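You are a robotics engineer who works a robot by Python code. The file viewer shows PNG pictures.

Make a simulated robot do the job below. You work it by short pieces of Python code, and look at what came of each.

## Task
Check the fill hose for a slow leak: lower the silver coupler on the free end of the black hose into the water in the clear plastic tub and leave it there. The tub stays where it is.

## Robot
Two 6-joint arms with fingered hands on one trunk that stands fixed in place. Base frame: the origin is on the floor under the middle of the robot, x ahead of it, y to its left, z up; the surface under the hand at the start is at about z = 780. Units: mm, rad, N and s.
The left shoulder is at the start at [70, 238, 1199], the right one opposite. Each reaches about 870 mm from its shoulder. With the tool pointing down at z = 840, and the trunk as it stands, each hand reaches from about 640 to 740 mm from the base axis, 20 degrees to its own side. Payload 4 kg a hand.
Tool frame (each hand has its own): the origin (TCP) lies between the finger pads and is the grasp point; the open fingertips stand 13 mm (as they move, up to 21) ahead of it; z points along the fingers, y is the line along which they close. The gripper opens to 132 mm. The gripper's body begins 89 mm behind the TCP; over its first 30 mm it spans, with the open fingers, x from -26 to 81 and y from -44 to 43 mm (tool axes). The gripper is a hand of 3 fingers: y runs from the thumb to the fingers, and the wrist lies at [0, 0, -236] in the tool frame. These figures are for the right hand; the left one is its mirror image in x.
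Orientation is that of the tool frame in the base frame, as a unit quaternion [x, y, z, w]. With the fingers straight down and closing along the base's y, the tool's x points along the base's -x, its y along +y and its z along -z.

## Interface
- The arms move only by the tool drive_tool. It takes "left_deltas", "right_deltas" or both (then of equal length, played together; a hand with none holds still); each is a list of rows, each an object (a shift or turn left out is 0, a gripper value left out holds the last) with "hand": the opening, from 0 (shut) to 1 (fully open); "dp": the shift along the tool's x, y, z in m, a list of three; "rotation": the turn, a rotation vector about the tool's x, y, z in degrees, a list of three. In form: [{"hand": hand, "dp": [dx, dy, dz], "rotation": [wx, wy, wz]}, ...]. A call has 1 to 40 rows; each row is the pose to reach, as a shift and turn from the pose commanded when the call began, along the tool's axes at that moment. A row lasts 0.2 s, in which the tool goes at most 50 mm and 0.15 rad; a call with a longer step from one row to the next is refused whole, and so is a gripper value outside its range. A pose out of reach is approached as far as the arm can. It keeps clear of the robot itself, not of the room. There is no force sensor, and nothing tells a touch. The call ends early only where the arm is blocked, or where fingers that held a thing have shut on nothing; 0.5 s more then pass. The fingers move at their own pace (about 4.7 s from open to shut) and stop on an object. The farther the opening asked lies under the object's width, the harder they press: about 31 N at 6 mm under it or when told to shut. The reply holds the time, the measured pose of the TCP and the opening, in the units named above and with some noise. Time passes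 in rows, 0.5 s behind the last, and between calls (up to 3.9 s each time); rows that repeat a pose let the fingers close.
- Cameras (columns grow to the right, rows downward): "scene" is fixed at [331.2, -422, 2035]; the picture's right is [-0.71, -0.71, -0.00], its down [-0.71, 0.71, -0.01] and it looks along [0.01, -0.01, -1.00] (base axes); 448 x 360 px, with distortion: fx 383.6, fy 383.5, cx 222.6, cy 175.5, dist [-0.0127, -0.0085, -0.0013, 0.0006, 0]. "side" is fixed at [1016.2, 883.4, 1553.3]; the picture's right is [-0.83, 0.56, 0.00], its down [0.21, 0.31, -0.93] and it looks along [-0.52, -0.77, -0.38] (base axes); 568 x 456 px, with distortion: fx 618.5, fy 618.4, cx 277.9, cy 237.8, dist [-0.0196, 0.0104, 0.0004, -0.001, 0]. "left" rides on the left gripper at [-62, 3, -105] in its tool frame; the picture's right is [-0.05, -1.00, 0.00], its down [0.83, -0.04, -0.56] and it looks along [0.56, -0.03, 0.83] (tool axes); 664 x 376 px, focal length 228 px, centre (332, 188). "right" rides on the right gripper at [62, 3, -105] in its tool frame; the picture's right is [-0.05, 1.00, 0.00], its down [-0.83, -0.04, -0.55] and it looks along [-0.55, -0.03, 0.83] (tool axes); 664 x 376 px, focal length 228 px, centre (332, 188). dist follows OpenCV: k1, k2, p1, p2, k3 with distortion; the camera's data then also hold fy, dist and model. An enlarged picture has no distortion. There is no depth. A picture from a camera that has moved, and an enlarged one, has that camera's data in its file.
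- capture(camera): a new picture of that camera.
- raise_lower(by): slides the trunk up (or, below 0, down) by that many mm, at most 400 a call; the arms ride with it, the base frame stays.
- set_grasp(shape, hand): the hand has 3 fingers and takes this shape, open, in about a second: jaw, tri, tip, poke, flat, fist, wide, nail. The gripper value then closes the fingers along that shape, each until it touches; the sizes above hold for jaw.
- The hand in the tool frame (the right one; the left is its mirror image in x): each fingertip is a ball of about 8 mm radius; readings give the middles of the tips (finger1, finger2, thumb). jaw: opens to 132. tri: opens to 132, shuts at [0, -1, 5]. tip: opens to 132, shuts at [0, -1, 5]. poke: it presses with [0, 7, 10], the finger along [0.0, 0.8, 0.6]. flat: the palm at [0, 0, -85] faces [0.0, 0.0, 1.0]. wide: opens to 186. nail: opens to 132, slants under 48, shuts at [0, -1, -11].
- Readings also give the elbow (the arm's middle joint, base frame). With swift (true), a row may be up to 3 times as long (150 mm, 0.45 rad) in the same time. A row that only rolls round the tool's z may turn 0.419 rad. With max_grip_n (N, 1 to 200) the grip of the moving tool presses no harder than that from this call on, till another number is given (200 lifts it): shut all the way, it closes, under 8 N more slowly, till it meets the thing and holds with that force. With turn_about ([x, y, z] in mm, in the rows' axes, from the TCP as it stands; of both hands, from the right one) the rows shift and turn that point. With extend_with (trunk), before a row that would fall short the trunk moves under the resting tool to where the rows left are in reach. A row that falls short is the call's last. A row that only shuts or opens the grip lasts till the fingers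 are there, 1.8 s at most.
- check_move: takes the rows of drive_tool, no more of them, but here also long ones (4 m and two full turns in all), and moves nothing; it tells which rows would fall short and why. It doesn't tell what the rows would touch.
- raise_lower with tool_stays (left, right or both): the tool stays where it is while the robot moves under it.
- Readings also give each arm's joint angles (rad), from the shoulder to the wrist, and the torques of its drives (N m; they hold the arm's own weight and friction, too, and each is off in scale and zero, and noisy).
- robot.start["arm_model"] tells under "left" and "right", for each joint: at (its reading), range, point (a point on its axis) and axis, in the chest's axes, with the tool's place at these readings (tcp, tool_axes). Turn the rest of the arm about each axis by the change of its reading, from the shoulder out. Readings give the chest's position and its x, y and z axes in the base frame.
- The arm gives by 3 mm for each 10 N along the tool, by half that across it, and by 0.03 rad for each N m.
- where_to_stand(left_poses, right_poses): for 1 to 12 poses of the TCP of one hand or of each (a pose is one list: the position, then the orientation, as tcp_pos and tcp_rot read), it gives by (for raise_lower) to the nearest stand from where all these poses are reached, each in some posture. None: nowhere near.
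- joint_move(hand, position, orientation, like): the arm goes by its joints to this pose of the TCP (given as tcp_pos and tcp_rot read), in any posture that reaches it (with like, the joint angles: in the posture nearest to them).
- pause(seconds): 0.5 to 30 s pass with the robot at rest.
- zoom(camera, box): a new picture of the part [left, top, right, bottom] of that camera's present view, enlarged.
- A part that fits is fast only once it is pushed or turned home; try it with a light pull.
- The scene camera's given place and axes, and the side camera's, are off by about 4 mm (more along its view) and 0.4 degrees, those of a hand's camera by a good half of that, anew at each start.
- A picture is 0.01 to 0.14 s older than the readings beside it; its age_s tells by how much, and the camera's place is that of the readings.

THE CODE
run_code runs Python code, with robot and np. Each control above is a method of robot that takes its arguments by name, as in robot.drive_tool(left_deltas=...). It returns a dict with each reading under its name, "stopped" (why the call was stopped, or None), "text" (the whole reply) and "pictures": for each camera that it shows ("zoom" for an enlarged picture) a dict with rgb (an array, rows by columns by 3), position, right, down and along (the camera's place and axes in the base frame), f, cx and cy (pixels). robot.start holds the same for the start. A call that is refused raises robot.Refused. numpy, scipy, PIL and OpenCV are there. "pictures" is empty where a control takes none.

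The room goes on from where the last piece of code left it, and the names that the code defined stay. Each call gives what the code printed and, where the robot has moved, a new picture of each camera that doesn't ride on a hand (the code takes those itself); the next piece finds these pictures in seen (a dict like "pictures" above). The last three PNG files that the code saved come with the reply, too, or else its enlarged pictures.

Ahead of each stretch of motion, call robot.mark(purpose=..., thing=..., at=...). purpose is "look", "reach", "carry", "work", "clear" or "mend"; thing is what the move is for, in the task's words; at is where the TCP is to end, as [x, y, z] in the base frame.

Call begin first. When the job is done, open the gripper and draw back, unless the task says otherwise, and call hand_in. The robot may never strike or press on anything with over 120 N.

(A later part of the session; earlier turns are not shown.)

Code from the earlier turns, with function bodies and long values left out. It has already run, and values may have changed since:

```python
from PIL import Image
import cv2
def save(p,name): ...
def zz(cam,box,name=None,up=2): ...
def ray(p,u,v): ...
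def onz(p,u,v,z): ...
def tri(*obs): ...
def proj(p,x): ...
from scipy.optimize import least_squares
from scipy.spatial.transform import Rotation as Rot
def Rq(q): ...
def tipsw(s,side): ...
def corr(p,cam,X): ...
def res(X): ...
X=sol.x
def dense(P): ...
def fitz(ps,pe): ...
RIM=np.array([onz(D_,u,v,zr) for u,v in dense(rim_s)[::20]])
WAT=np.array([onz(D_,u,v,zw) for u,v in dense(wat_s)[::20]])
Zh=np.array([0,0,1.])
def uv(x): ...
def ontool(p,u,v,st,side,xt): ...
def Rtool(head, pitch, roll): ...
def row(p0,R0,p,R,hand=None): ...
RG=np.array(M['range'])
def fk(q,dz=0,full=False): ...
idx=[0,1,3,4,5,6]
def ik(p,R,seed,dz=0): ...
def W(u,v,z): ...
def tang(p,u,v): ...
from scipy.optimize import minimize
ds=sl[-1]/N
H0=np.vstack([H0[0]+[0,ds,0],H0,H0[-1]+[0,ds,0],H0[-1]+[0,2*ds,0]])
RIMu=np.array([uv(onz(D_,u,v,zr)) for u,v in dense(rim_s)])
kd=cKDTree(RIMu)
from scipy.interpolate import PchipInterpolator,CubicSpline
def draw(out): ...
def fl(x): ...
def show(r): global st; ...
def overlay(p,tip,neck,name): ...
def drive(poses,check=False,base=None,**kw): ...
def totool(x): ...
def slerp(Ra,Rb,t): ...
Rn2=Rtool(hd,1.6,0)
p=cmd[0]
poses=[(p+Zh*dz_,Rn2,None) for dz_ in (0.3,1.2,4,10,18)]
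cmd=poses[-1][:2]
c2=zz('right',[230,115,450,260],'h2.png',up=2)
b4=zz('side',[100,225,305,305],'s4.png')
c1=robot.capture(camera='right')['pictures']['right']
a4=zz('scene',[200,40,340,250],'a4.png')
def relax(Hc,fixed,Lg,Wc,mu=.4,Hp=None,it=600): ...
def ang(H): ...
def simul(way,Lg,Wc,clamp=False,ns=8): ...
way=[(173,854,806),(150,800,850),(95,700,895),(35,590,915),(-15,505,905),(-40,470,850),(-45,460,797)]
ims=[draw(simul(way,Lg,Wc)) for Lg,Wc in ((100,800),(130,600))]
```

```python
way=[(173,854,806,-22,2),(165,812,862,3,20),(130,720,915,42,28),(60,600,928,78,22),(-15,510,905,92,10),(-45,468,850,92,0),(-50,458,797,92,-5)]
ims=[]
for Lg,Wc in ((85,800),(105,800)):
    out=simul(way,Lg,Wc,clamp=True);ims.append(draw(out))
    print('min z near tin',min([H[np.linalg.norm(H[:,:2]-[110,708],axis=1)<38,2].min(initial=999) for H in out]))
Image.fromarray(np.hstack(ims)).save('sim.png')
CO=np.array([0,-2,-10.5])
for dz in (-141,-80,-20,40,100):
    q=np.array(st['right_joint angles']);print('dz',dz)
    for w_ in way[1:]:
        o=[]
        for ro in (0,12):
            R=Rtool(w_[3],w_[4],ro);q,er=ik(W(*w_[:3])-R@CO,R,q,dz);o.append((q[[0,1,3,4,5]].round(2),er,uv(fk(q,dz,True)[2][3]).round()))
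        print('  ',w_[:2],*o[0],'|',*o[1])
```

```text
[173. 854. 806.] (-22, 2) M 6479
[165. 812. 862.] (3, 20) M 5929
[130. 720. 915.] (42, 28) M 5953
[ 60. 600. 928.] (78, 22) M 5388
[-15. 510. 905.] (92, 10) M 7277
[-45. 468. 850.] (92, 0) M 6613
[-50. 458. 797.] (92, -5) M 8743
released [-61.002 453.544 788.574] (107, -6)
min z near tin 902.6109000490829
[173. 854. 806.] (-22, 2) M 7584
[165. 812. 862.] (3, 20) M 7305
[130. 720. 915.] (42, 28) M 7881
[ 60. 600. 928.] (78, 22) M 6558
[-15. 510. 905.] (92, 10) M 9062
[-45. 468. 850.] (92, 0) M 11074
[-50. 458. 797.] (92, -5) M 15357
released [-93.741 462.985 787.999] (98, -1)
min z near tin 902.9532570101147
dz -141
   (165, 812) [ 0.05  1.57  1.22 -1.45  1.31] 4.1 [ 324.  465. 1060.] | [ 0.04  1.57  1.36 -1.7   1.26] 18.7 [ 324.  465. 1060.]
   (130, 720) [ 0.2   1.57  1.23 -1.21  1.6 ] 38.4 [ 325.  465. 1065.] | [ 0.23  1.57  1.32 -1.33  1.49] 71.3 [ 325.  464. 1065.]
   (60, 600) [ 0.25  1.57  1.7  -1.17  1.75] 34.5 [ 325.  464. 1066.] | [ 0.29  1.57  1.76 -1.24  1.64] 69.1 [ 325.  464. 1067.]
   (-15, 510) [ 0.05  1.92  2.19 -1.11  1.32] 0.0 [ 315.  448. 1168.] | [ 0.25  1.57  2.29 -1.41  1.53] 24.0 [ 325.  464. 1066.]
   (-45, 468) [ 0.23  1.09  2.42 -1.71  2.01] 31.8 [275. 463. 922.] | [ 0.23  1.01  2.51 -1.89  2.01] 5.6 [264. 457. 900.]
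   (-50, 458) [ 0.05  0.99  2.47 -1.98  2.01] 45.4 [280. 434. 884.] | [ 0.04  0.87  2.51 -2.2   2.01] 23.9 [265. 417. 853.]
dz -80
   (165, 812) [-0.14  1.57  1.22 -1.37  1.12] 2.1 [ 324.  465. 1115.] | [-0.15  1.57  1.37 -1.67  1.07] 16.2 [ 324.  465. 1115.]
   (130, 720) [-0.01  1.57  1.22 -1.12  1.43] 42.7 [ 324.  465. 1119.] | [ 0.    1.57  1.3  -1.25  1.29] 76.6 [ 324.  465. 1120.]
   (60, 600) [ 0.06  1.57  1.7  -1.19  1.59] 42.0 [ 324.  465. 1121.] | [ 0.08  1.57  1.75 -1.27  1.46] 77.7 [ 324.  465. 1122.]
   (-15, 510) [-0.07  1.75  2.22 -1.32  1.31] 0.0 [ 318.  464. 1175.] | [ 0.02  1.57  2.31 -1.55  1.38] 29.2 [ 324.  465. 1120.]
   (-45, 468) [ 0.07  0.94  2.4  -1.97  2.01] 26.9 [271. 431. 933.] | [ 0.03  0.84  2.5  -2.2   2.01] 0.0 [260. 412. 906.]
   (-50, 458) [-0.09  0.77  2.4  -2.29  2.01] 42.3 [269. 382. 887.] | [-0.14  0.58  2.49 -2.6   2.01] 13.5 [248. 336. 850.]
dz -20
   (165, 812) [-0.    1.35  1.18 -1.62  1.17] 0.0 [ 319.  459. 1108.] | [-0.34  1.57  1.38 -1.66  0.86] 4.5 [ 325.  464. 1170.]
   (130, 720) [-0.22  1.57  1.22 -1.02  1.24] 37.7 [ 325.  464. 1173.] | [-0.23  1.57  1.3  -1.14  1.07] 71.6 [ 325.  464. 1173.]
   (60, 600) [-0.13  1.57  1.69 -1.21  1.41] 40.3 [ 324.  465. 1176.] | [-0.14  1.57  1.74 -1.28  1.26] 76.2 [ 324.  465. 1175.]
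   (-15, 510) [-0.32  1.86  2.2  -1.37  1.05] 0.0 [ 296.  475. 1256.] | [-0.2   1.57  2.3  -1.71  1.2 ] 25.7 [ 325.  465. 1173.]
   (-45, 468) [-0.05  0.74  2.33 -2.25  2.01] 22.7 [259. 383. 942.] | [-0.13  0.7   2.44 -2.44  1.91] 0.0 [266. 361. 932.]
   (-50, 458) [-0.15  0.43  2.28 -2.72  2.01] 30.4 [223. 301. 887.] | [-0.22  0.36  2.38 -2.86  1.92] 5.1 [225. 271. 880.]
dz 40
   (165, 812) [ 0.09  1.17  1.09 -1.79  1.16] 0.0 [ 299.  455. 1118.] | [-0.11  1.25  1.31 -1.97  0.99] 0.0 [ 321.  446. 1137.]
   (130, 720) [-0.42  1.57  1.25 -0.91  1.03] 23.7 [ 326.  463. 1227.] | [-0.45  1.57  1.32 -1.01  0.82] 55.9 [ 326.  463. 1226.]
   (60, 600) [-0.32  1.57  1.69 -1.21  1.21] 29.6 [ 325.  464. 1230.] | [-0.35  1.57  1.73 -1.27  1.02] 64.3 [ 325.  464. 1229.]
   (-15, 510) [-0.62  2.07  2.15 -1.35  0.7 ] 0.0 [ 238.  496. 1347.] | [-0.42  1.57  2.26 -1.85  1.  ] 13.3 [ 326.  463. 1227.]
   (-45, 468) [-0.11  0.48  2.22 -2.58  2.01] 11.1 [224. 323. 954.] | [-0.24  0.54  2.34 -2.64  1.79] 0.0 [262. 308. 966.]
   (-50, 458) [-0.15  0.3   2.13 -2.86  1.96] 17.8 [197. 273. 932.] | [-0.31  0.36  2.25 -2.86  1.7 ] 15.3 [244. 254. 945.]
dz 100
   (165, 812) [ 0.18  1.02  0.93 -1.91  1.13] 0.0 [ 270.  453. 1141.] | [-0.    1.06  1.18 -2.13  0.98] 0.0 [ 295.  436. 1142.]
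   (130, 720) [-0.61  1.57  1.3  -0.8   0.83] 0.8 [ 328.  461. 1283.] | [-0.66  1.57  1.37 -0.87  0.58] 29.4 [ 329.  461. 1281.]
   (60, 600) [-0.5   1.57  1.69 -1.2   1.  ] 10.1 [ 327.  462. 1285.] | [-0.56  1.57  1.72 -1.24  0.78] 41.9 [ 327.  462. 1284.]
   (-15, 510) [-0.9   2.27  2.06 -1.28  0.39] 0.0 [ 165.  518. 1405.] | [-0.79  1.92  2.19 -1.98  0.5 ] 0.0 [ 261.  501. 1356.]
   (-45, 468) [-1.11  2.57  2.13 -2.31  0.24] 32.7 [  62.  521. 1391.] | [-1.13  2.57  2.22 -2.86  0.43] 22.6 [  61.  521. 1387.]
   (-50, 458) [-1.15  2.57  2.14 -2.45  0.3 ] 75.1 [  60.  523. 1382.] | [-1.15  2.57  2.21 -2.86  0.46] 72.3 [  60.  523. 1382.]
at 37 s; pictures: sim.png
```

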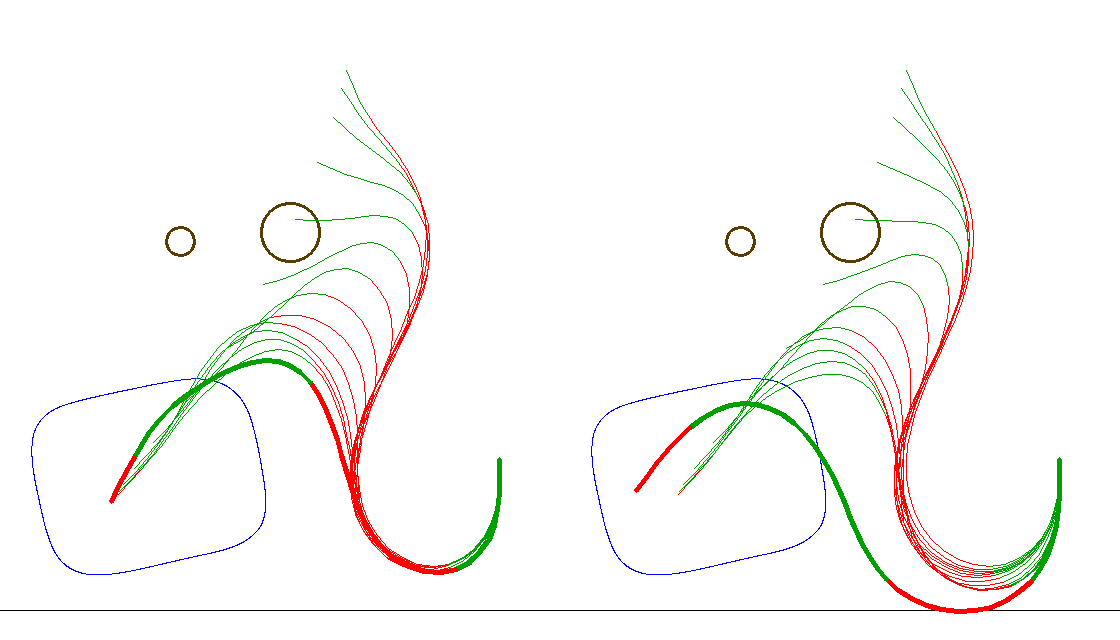

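```python
def best(w_,dz,seed):
    lo=RG[idx,0].copy();hi=RG[idx,1].copy();hi[1]=1.25;lo[3]=-2.76;hi[4]=1.93;lo[2]=.35;hi[2]=2.42
    Rd=Rtool(w_[3],w_[4],0)
    def f_(x):
        q=np.zeros(7);q[idx]=x;pp,RR=fk(q,dz)
        return np.r_[(pp+RR@CO-W(*w_[:3]))*3,Rot.from_matrix(Rd.T@RR).as_rotvec(degrees=True)*[.7,1,1]]
    so=least_squares(f_,np.clip(np.array(seed)[idx],lo+1e-3,hi-1e-3),bounds=(lo,hi));q=np.zeros(7);q[idx]=so.x
    pp,RR,P=fk(q,dz,True);n_=-RR[:,0];h_=np.degrees(np.arctan2(n_[1],n_[0]));p_=np.degrees(np.arcsin(n_[2]));ro=Rot.from_matrix(Rtool(h_,p_,0).T@RR).as_rotvec(degrees=True)[0]
    return q,np.round([h_,p_,ro],1),np.linalg.norm(so.fun[:3]).round(1),uv(P[3]).round()
way=[(173,854,806,-22,2),(168,835,830,-10,12),(155,810,862,5,20),(110,720,912,42,28),(45,605,925,76,22),(-15,510,905,88,10),(-40,470,850,88,-10),(-42,460,797,88,-20)]
for dz in (-141,30,70,110):
    q=np.array(st['right_joint angles']);print('dz',dz)
    for w_ in way[1:]:
        q,*o=best(w_,dz,q);print('  ',w_[:3],q[idx].round(2),*o)
```

```text
dz -141
   (168, 835, 830) [ 0.62  1.14  1.03 -2.18  1.7   1.25] [-10.  12.  -0.] 0.0 [252. 496. 967.]
   (155, 810, 862) [ 0.54  1.25  1.09 -1.88  1.72  1.04] [ 5.2 15.9 -4.9] 0.4 [279. 487. 987.]
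   (110, 720, 912) [ 0.44  1.25  0.76 -0.9   1.93  0.33] [ 18.3  60.  -43.9] 15.0 [284. 482. 980.]
   (45, 605, 925) [ 0.15  1.25  1.19 -0.51  1.93  0.22] [ 29.6  72.6 -59.1] 18.9 [302. 464. 963.]
   (-15, 510, 905) [ 0.37  1.25  2.09 -1.33  1.93  0.73] [87.1 17.4 -5.1] 7.3 [288. 478. 975.]
   (-40, 470, 850) [ 0.24  1.09  2.42 -1.72  1.93  0.88] [89.4  6.4  6.1] 1.2 [275. 463. 922.]
   (-42, 460, 797) [ 0.08  0.96  2.42 -1.91  1.93  0.8 ] [89.9  6.7  4.7] 1.9 [273. 435. 878.]
dz 30
   (168, 835, 830) [ 0.48  0.96  0.79 -2.24  1.35  1.12] [-10.  12.  -0.] 0.0 [ 226.  482. 1080.]
   (155, 810, 862) [ 0.09  1.18  1.12 -1.78  1.19  1.02] [ 5. 20. -0.] 0.0 [ 299.  456. 1111.]
   (110, 720, 912) [ 0.09  1.25  1.16 -1.39  1.54  0.37] [ 42.2  26.6 -12.3] 0.6 [ 306.  460. 1132.]
   (45, 605, 925) [ 0.02  1.25  1.65 -1.48  1.68  0.31] [ 76.2  20.9 -11.2] 0.5 [ 311.  455. 1129.]
   (-15, 510, 905) [-0.1   1.14  2.17 -1.85  1.62  0.59] [88. 10. -0.] 0.0 [ 313.  434. 1092.]
   (-40, 470, 850) [-0.19  0.45  2.35 -2.76  1.93  0.32] [88.9 -3.6 10.3] 0.4 [236. 298. 941.]
   (-42, 460, 797) [-0.17  0.36  2.17 -2.76  1.93  0.24] [88.6  0.2  1.7] 1.0 [214. 282. 929.]
dz 70
   (168, 835, 830) [ 0.54  0.9   0.64 -2.29  1.26  1.04] [-10.  12.  -0.] 0.0 [ 205.  485. 1113.]
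   (155, 810, 862) [ 0.15  1.08  1.03 -1.87  1.16  0.95] [ 5. 20. -0.] 0.0 [ 282.  454. 1125.]
   (110, 720, 912) [-0.04  1.25  1.19 -1.36  1.36  0.35] [42.1 27.3 -8.3] 0.4 [ 315.  451. 1167.]
   (45, 605, 925) [-0.1   1.25  1.65 -1.5   1.52  0.27] [76.1 21.4 -7.9] 0.4 [ 320.  446. 1166.]
   (-15, 510, 905) [-0.14  0.99  2.12 -1.99  1.66  0.51] [88. 10. -0.] 0.0 [ 304.  410. 1091.]
   (-40, 470, 850) [-0.17  0.39  2.2  -2.76  1.93  0.26] [88.5 -1.4  3.8] 0.5 [219. 290. 973.]
   (-42, 460, 797) [-0.19  0.34  2.05 -2.76  1.82  0.2 ] [88.2  2.1  0.4] 1.1 [214. 273. 967.]
dz 110
   (168, 835, 830) [ 0.69  0.82  0.35 -2.38  1.12  0.9 ] [-10.   12.1   0.3] 0.0 [ 171.  498. 1161.]
   (155, 810, 862) [ 0.21  0.99  0.91 -1.94  1.13  0.87] [ 5. 20. -0.] 0.0 [ 261.  453. 1143.]
   (110, 720, 912) [-0.19  1.25  1.25 -1.33  1.13  0.33] [42.  27.8 -2.4] 0.1 [ 326.  440. 1205.]
   (45, 605, 925) [-0.22  1.25  1.66 -1.52  1.32  0.23] [76.  21.8 -3.1] 0.2 [ 329.  437. 1204.]
   (-15, 510, 905) [-0.16  0.85  2.05 -2.13  1.66  0.42] [88. 10. -0.] 0.0 [ 293.  385. 1097.]
   (-40, 470, 850) [-0.16  0.36  2.07 -2.76  1.86  0.21] [88.1  0.6  0.4] 0.5 [ 212.  283. 1009.]
   (-42, 460, 797) [-0.21  0.32  1.94 -2.76  1.7   0.16] [88.2  3.9  0.3] 1.0 [ 214.  264. 1006.]
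at 37 s; pictures: none, as the robot has not moved
```

```python
def path(way,ts,n,ease=True):
    sp=PchipInterpolator(ts,np.array(way,float));out=[]
    for t in np.linspace(0,1,n+1)[1:]:
        e_=.5*t+.5*t*t*(3-2*t) if ease else t
        x=sp(ts[0]+e_*(ts[-1]-ts[0]));R=Rtool(*x[3:6]);out.append((W(*x[:3])-R@CO,R,None))
    return out
def here():
    R=Rq(st['right_tcp_rot']);n_=-R[:,0];h_=np.degrees(np.arctan2(n_[1],n_[0]));p_=np.degrees(np.arcsin(n_[2]))
    return (*uv(np.array(st['right_tcp_pos'])+R@CO),h_,p_,Rot.from_matrix(Rtool(h_,p_,0).T@R).as_rotvec(degrees=True)[0])
robot.mark(purpose='carry',thing='silver coupler',at=fl(W(-42,460,787)))
poses=path([here(),(161,823,842,-4,13,-2)],[0,1],7)
drive(poses,check=True)
r=drive(poses)
c2=zz('right',[230,115,450,260],'h1.png',up=1)
if r['stopped'] is None and r['right_opening']>9:
    r=robot.raise_lower(by=210,tool_stays='right');show(r)
c2=zz('right',[230,115,450,260],'h2.png',up=2)
b4=zz('side',[100,215,305,305],'s4.png')
```

```text
every row is in reach
right fingertips at the last pose, as now bent (base frame): [[458.0, -680.0, 840.0], [481.0, -682.0, 846.0], [468.0, -710.0, 843.0]]
t 38.5 stopped None tcp [157.897 825.264 832.7  ] open 11.4 chest [1.1, -0.0, 1058.3]
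 axes x [ 0.637 -0.735 -0.233] y [-0.749 -0.661  0.038] z [-0.182  0.151 -0.972]
 tips [[11.6, 11.8, -10.8], [-12.3, 12.5, -11.6], [0.2, -16.2, -12.1]] [array([158.412, 807.308, 840.931]), array([142.808, 824.284, 847.311]), array([172.36 , 834.008, 843.802])]
 q [0.546, 1.208, 0.0, 1.093, -2.011, 1.693, 1.194] tau [9.63, 13.56, 0.01, 2.26, 0.11, 0.05, 0.04]
t 42.2 stopped None tcp [157.897 825.406 832.7  ] open 11.4 chest [2.0, -1.7, 1267.7]
 axes x [ 0.637 -0.735 -0.233] y [-0.749 -0.662  0.04 ] z [-0.183  0.149 -0.972]
 tips [[11.6, 11.8, -10.8], [-12.3, 12.5, -11.6], [0.2, -16.2, -12.1]] [array([158.428, 807.461, 840.955]), array([142.83 , 824.442, 847.334]), array([172.374, 834.168, 843.769])]
 q [0.414, 0.956, 0.0, 0.789, -2.131, 1.304, 0.993] tau [9.22, 13.57, -0.16, 3.4, 0.15, 0.08, 0.07]
at 42 s; pictures: scene, side, h1.png, h2.png, s4.png
```

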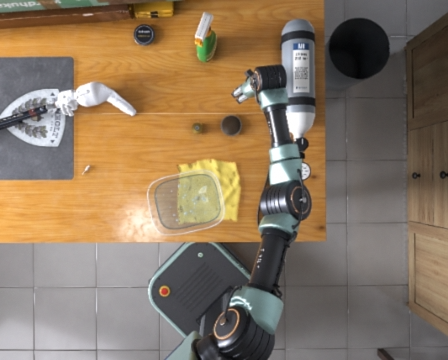

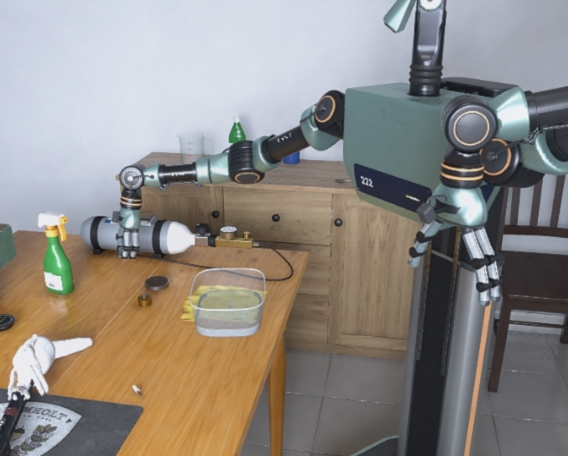

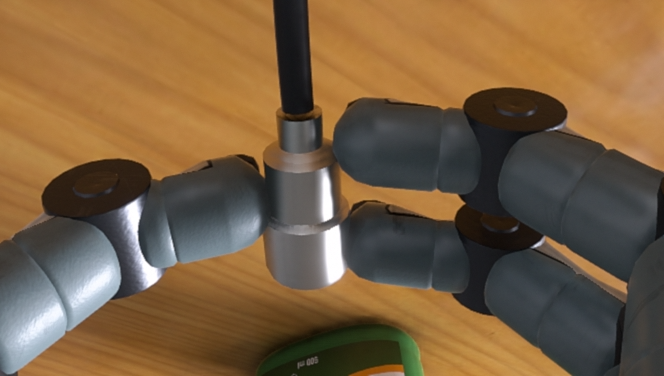

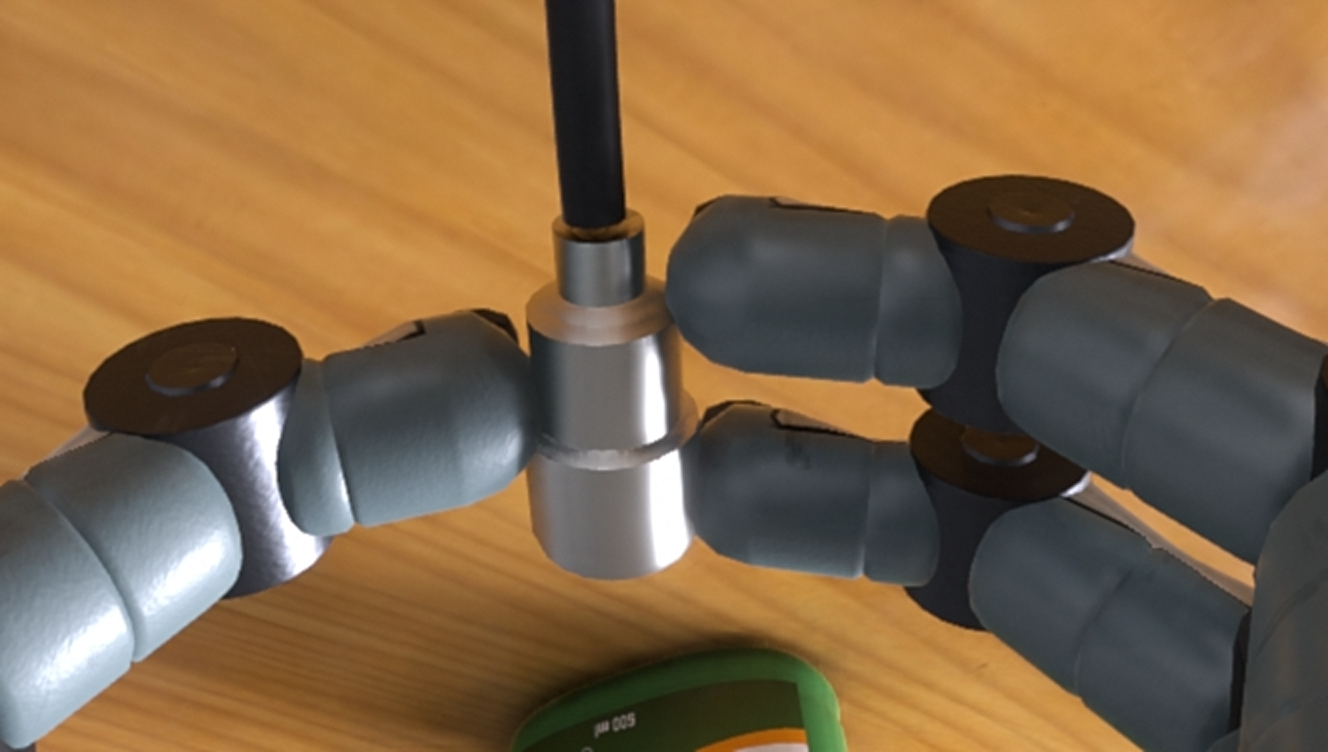

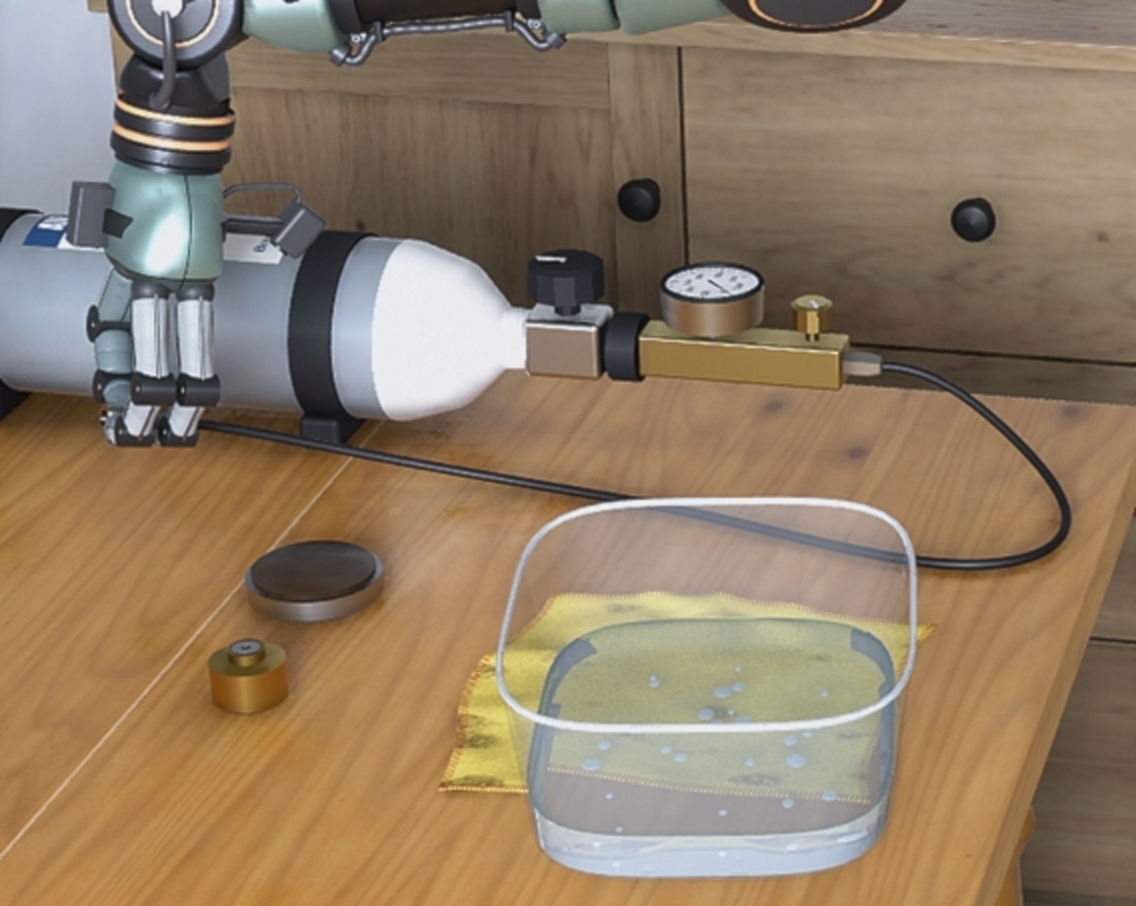

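```python
robot.mark(purpose='carry',thing='silver coupler',at=fl(W(-42,460,787)))
way=[here(),(140,780,882,16,20,-6),(105,715,912,42,23,-9),(42,605,926,72,18,-9),(-22,500,908,88,8,-1)]
poses=path(way,[0,.75,1.7,3,4.2],26)
drive(poses,check=True)
q=np.array(st['right_joint angles']);ok=True
for p,R,_ in poses:
    q,er=ik(p,R,q,69);ok&=er<.5 and q[1]<1.36
    print(q[idx].round(2),er)
if ok:
    r=drive(poses)
    c1=robot.capture(camera='right')['pictures']['right'];save(c1,'h1.png')
    a4=zz('scene',[135,105,335,255],'a4.png')
    b4=zz('side',[130,200,320,350],'s4.png')
```

```text
every row is in reach
right fingertips at the last pose, as now bent (base frame): [[354.0, -347.0, 906.0], [354.0, -324.0, 909.0], [383.0, -337.0, 908.0]]
[ 0.4   0.97  0.8  -2.09  1.31  0.95] 0.0
[ 0.34  1.    0.86 -2.01  1.3   0.93] 0.0
[ 0.28  1.03  0.92 -1.93  1.3   0.89] 0.0
[ 0.23  1.07  0.97 -1.85  1.3   0.85] 0.0
[ 0.17  1.1   1.01 -1.76  1.3   0.8 ] 0.0
[ 0.13  1.13  1.05 -1.69  1.3   0.74] 0.0
[ 0.1   1.16  1.09 -1.63  1.32  0.67] 0.0
[ 0.07  1.18  1.12 -1.57  1.34  0.6 ] 0.0
[ 0.05  1.2   1.15 -1.53  1.37  0.54] 0.0
[ 0.03  1.21  1.19 -1.5   1.4   0.48] 0.0
[ 0.01  1.23  1.24 -1.47  1.42  0.43] 0.0
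[-0.02  1.24  1.3  -1.45  1.43  0.4 ] 0.0
[-0.05  1.26  1.36 -1.45  1.44  0.38] 0.0
[-0.06  1.27  1.43 -1.46  1.46  0.37] 0.0
[-0.07  1.27  1.51 -1.48  1.48  0.36] 0.0
[-0.08  1.26  1.58 -1.51  1.51  0.37] 0.0
[-0.07  1.24  1.65 -1.55  1.54  0.38] 0.0
[-0.06  1.21  1.71 -1.59  1.58  0.4 ] 0.0
[-0.06  1.18  1.78 -1.64  1.6   0.42] 0.0
[-0.07  1.15  1.85 -1.69  1.62  0.44] 0.0
[-0.07  1.12  1.91 -1.75  1.64  0.47] 0.0
[-0.07  1.08  1.97 -1.82  1.67  0.49] 0.0
[-0.08  1.03  2.03 -1.89  1.7   0.51] 0.0
[-0.08  0.98  2.08 -1.96  1.74  0.52] 0.0
[-0.08  0.92  2.12 -2.03  1.77  0.52] 0.0
[-0.08  0.87  2.15 -2.09  1.81  0.52] 0.0
t 48.5 stopped None tcp [-22.486 495.823 895.9  ] open 10.3 chest [1.3, 0.1, 1267.1]
 axes x [ 0.725  0.675 -0.138] y [ 0.684 -0.73   0.022] z [-0.086 -0.11  -0.99 ]
 tips [[12.2, 12.0, -12.4], [-12.0, 13.3, -9.5], [-0.5, -16.6, -11.1]] [array([ -4.377, 496.672, 906.761]), array([-21.278, 479.069, 907.256]), array([-33.244, 508.821, 906.593])]
 q [-0.082, 0.852, 0.0, 2.154, -2.103, 1.82, 0.518] tau [5.68, 6.88, 0.09, 2.7, 0.01, 0.03, 0.0]
at 49 s; pictures: scene, side, h1.png, a4.png, s4.png
```

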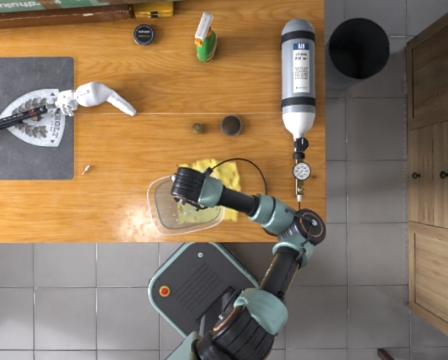

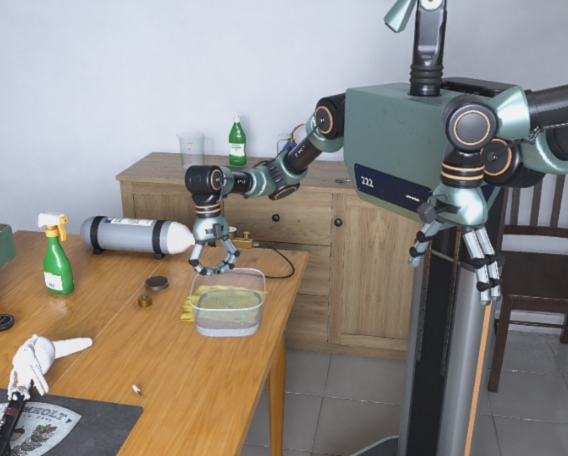

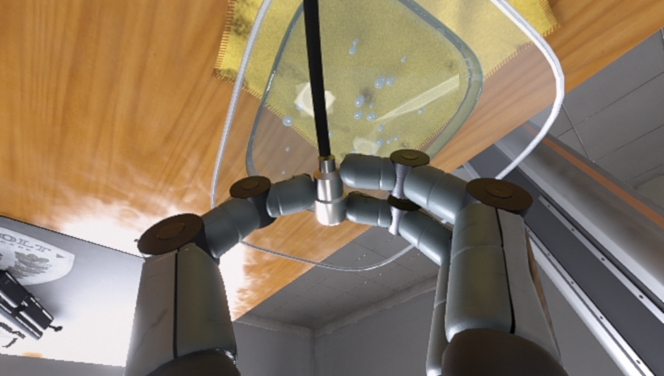

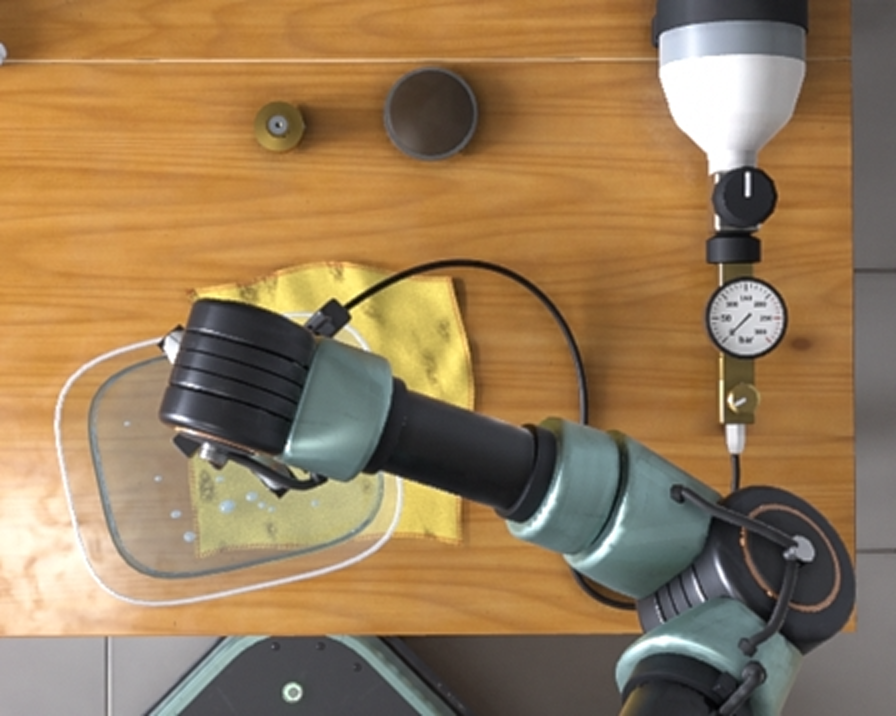

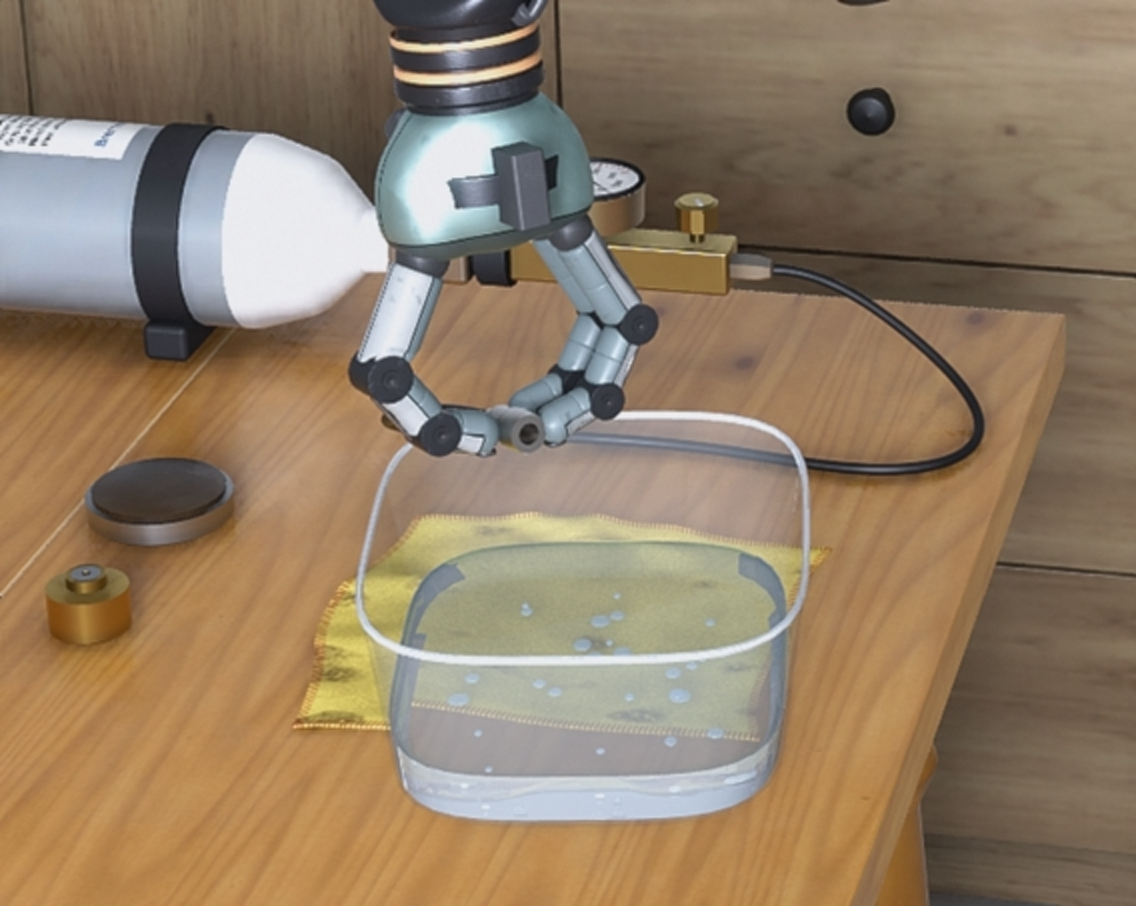

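```python
def clear(p,R,yk=63):
    out=[]
    for t,rad in (([11,-yk,-50],9),([-11,-yk,-50],9),([23,yk,-50],9),([-23,yk,-50],9),([-20,-2,-10],9)):
        x=p+R@t;f_=np.clip((x[2]-810)/57.5,-.5,1)
        dw=cv2.pointPolygonTest(WAT[:,:2].astype(np.float32),(float(x[0]),float(x[1])),True);dr=cv2.pointPolygonTest(RIM[:,:2].astype(np.float32),(float(x[0]),float(x[1])),True)-3
        out.append(round(float(dw+(dr-dw)*f_-rad)))
    return out
tg=uv(np.array([356,-290,798.]))
way=[here(),(tg[0]+4,tg[1]+8,878,86,4,0),(tg[0],tg[1],840,84,2.5,0),(tg[0],tg[1],798,83,2,0)]
poses=path(way,[0,1,2,3.3],17)
drive(poses,check=True)
q=np.array(st['right_joint angles']);ok=True
for p,R,_ in poses:
    q,er=ik(p,R,q,69);cl=clear(p,R);ok&=er<.5 and (p[2]>865 or min(cl)>4)
    print(p.round(),q[idx].round(2),er,cl)
if ok:
    robot.mark(purpose='carry',thing='silver coupler',at=fl(poses[-1][0]))
    r=drive(poses)
    c1=robot.capture(camera='right')['pictures']['right'];save(c1,'h1.png')
    a4=zz('scene',[135,105,335,255],'a4.png')
    b4=zz('side',[160,235,300,345],'s4.png')
```

```text
every row is in reach
right fingertips at the last pose, as now bent (base frame): [[341.0, -300.0, 799.0], [343.0, -276.0, 798.0], [370.0, -292.0, 799.0]]
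[ 365. -329.  893.] [-0.08  0.8   2.16 -2.15  1.85  0.51] 0.0 [-12, -1, 32, 40, 59]
[ 363. -322.  889.] [-0.08  0.75  2.18 -2.22  1.89  0.51] 0.0 [-6, 5, 37, 34, 65]
[ 361. -314.  885.] [-0.08  0.68  2.19 -2.29  1.93  0.5 ] 0.0 [0, 11, 43, 28, 70]
[ 359. -307.  879.] [-0.08  0.61  2.21 -2.37  1.96  0.48] 0.0 [6, 16, 44, 21, 76]
[ 358. -301.  873.] [-0.09  0.55  2.21 -2.45  1.99  0.45] 0.0 [11, 21, 38, 16, 73]
[ 357. -297.  866.] [-0.1   0.5   2.21 -2.51  2.    0.43] 0.0 [14, 24, 34, 13, 70]
[ 356. -294.  857.] [-0.11  0.46  2.2  -2.57  2.    0.4 ] 0.0 [16, 26, 31, 10, 68]
[ 355. -292.  848.] [-0.12  0.42  2.19 -2.62  1.99  0.38] 0.0 [18, 28, 29, 8, 65]
[ 354. -290.  838.] [-0.14  0.39  2.17 -2.67  1.97  0.36] 0.0 [20, 29, 27, 6, 62]
[ 354. -289.  829.] [-0.14  0.37  2.15 -2.7   1.95  0.34] 0.0 [20, 30, 26, 6, 61]
[ 354. -289.  821.] [-0.15  0.36  2.14 -2.72  1.93  0.33] 0.0 [20, 29, 26, 5, 60]
[ 354. -289.  813.] [-0.16  0.34  2.12 -2.74  1.92  0.32] 0.0 [20, 29, 25, 5, 59]
[ 354. -289.  807.] [-0.17  0.33  2.1  -2.76  1.9   0.31] 0.0 [19, 28, 24, 4, 58]
[ 354. -289.  800.] [-0.17  0.32  2.09 -2.77  1.88  0.3 ] 0.0 [18, 27, 23, 4, 57]
[ 354. -289.  795.] [-0.17  0.32  2.08 -2.78  1.87  0.29] 0.0 [17, 26, 22, 3, 57]
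[ 354. -289.  791.] [-0.18  0.31  2.07 -2.79  1.86  0.28] 0.0 [17, 26, 22, 3, 56]
[ 354. -289.  788.] [-0.18  0.31  2.06 -2.79  1.85  0.28] 0.0 [16, 25, 22, 3, 56]
at 49 s; pictures: scene, side
```

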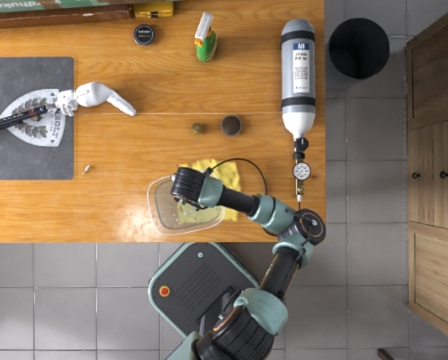

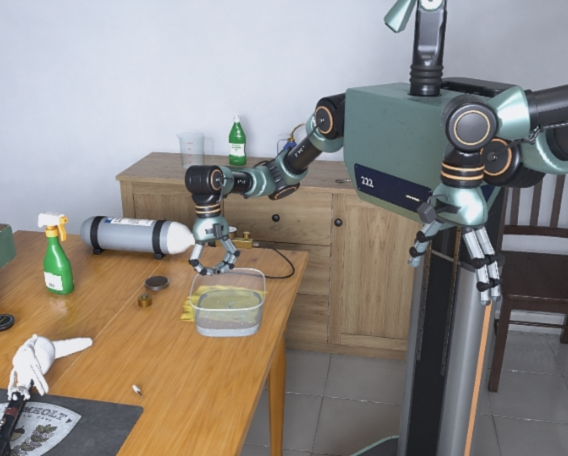

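```python
tg=uv(np.array([363.5,-290,798.]))
way=[here(),(tg[0]+6,tg[1]+6,879,86,5,1.5),(tg[0],tg[1],840,84,2.5,1),(tg[0],tg[1],798,83,1.5,0)]
poses=path(way,[0,1,2,3.3],17)
drive(poses,check=True)
q=np.array(st['right_joint angles']);ok=True
for p,R,_ in poses:
    q,er=ik(p,R,q,69);cl=clear(p,R);ok&=er<.5 and (p[2]>865 or min(cl)>4)
    print(p.round(),q[idx].round(2),er,cl)
if ok:
    robot.mark(purpose='carry',thing='silver coupler',at=fl(poses[-1][0]))
    r=drive(poses)
    c1=robot.capture(camera='right')['pictures']['right'];save(c1,'h1.png')
    a4=zz('scene',[135,105,335,255],'a4.png')
    b4=zz('side',[160,235,300,345],'s4.png')
```

```text
every row is in reach
right fingertips at the last pose, as now bent (base frame): [[349.0, -300.0, 799.0], [350.0, -276.0, 798.0], [378.0, -292.0, 799.0]]
[ 366. -329.  893.] [-0.08  0.81  2.16 -2.15  1.84  0.52] 0.0 [-13, -1, 32, 40, 59]
[ 365. -322.  890.] [-0.08  0.76  2.18 -2.2   1.86  0.52] 0.0 [-7, 4, 38, 35, 63]
[ 364. -314.  885.] [-0.09  0.71  2.2  -2.27  1.89  0.51] 0.0 [-2, 9, 44, 29, 68]
[ 363. -307.  880.] [-0.1   0.65  2.21 -2.34  1.92  0.49] 0.0 [3, 14, 46, 23, 73]
[ 362. -301.  874.] [-0.1   0.58  2.22 -2.41  1.94  0.47] 0.0 [8, 18, 41, 19, 72]
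[ 362. -297.  867.] [-0.11  0.53  2.21 -2.48  1.95  0.44] 0.0 [10, 21, 38, 16, 69]
[ 362. -294.  858.] [-0.11  0.48  2.2  -2.55  1.96  0.41] 0.0 [12, 22, 36, 14, 66]
[ 362. -291.  848.] [-0.12  0.43  2.18 -2.62  1.96  0.38] 0.0 [13, 23, 34, 13, 63]
[ 362. -290.  838.] [-0.13  0.39  2.16 -2.67  1.96  0.35] 0.0 [14, 24, 32, 12, 60]
[ 362. -289.  829.] [-0.13  0.36  2.14 -2.71  1.94  0.33] 0.0 [14, 24, 32, 11, 58]
[ 362. -289.  821.] [-0.14  0.34  2.12 -2.74  1.93  0.31] 0.0 [14, 24, 31, 11, 56]
[ 362. -289.  813.] [-0.14  0.33  2.11 -2.76  1.91  0.3 ] 0.0 [14, 23, 31, 11, 55]
[ 362. -289.  806.] [-0.15  0.32  2.09 -2.78  1.9   0.29] 0.0 [13, 22, 30, 10, 54]
[ 362. -289.  800.] [-0.15  0.3   2.07 -2.8   1.89  0.28] 0.0 [12, 21, 29, 10, 53]
[ 362. -289.  795.] [-0.15  0.3   2.06 -2.81  1.87  0.27] 0.0 [11, 20, 28, 9, 52]
[ 362. -289.  791.] [-0.15  0.29  2.05 -2.81  1.86  0.27] 0.0 [10, 19, 28, 9, 52]
[ 362. -289.  788.] [-0.15  0.29  2.04 -2.82  1.86  0.26] 0.0 [10, 18, 28, 9, 51]
t 52.4 stopped None tcp [-50.7   459.832 787.5  ] open 10.0 chest [1.6, 0.5, 1267.9]
 axes x [ 0.788  0.616 -0.018] y [ 0.616 -0.788 -0.   ] z [-0.015 -0.011 -1.   ]
 tips [[11.2, 12.5, -10.3], [-12.0, 13.3, -9.5], [-0.5, -16.6, -11.1]] [array([-34.027, 456.999, 797.588]), array([-51.817, 442.069, 797.216]), array([-61.157, 472.723, 798.612])]
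 q [-0.159, 0.288, 0.0, 2.044, -2.82, 1.859, 0.264] tau [4.76, 2.45, 0.07, 4.6, 0.02, 0.04, 0.07]
at 52 s; pictures: scene, side, h1.png, a4.png, s4.png
```

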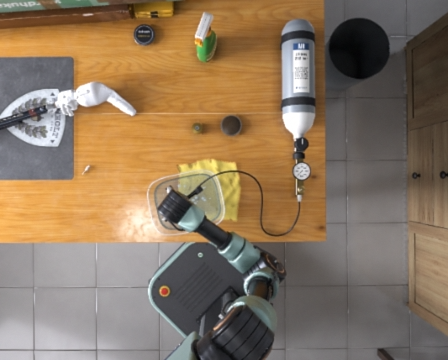

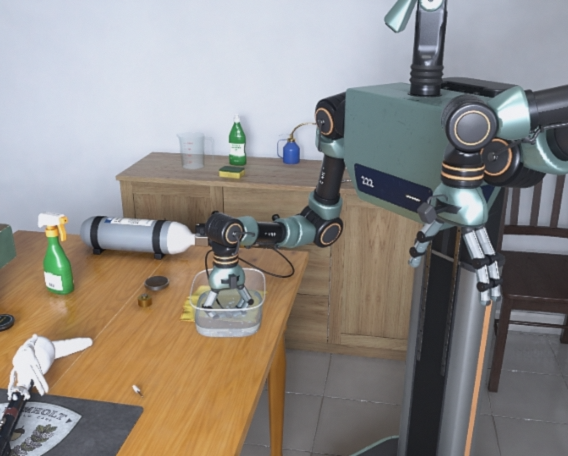

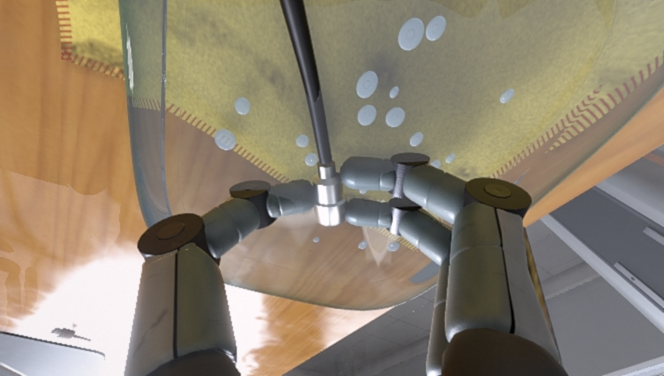

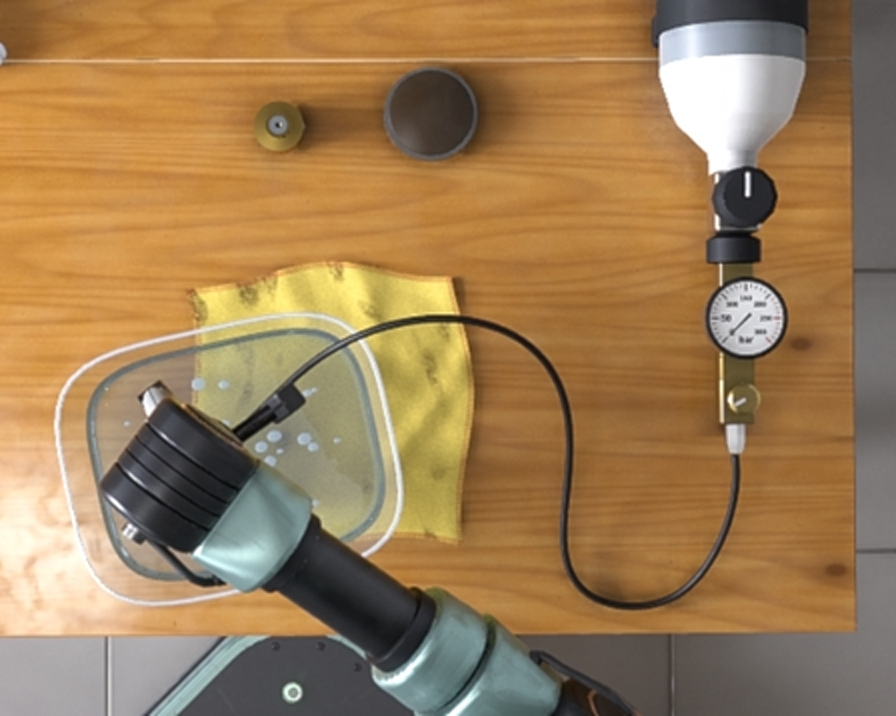

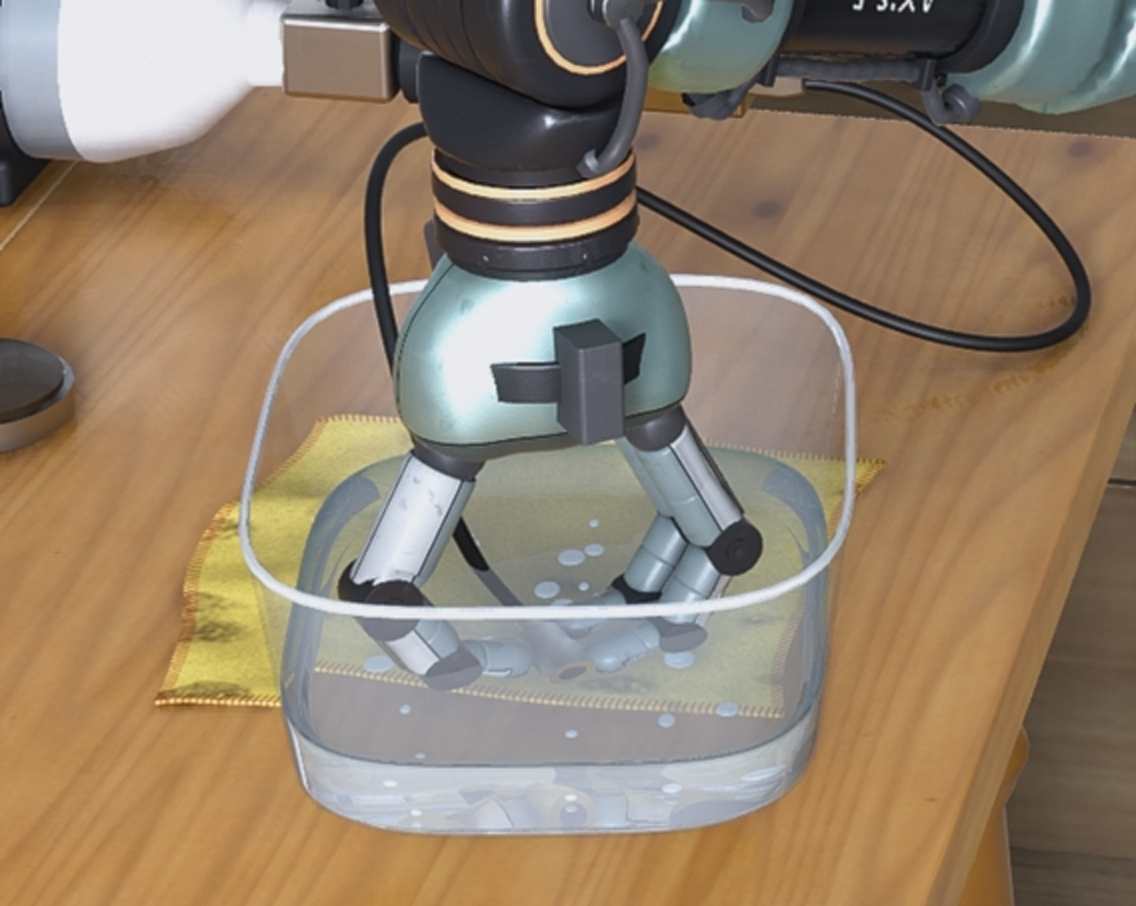

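```python
p0=np.array(st['right_tcp_pos']);R0=Rq(st['right_tcp_rot'])
robot.mark(purpose='clear',thing='silver coupler',at=fl(p0-Zh*3))
poses=[(p0-Zh*2,R0,None),(p0-Zh*3,R0,16/132),(p0-Zh*3,R0,34/132)]
r=drive(poses)
c1=robot.capture(camera='right')['pictures']['right'];save(c1,'h1.png')
a4=zz('scene',[135,105,335,255],'a4.png')
b4=zz('side',[160,235,300,345],'s4.png')
```

```text
t 53.8 stopped None tcp [-50.841 459.973 784.6  ] open 34.0 chest [1.5, 0.5, 1267.9]
 axes x [ 0.787  0.616 -0.023] y [ 0.616 -0.788 -0.001] z [-0.019 -0.013 -1.   ]
 tips [[12.3, 24.9, -11.6], [-11.4, 25.1, -11.1], [-0.3, -27.2, -10.6]] [array([-25.597, 448.084, 795.881]), array([-44.147, 433.323, 795.92 ]), array([-67.634, 481.35 , 795.243])]
 q [-0.161, 0.283, 0.0, 2.037, -2.827, 1.852, 0.26] tau [5.03, 2.17, -0.1, 4.9, -0.06, 0.08, 0.02]
at 54 s; pictures: scene, side, h1.png, a4.png, s4.png
```

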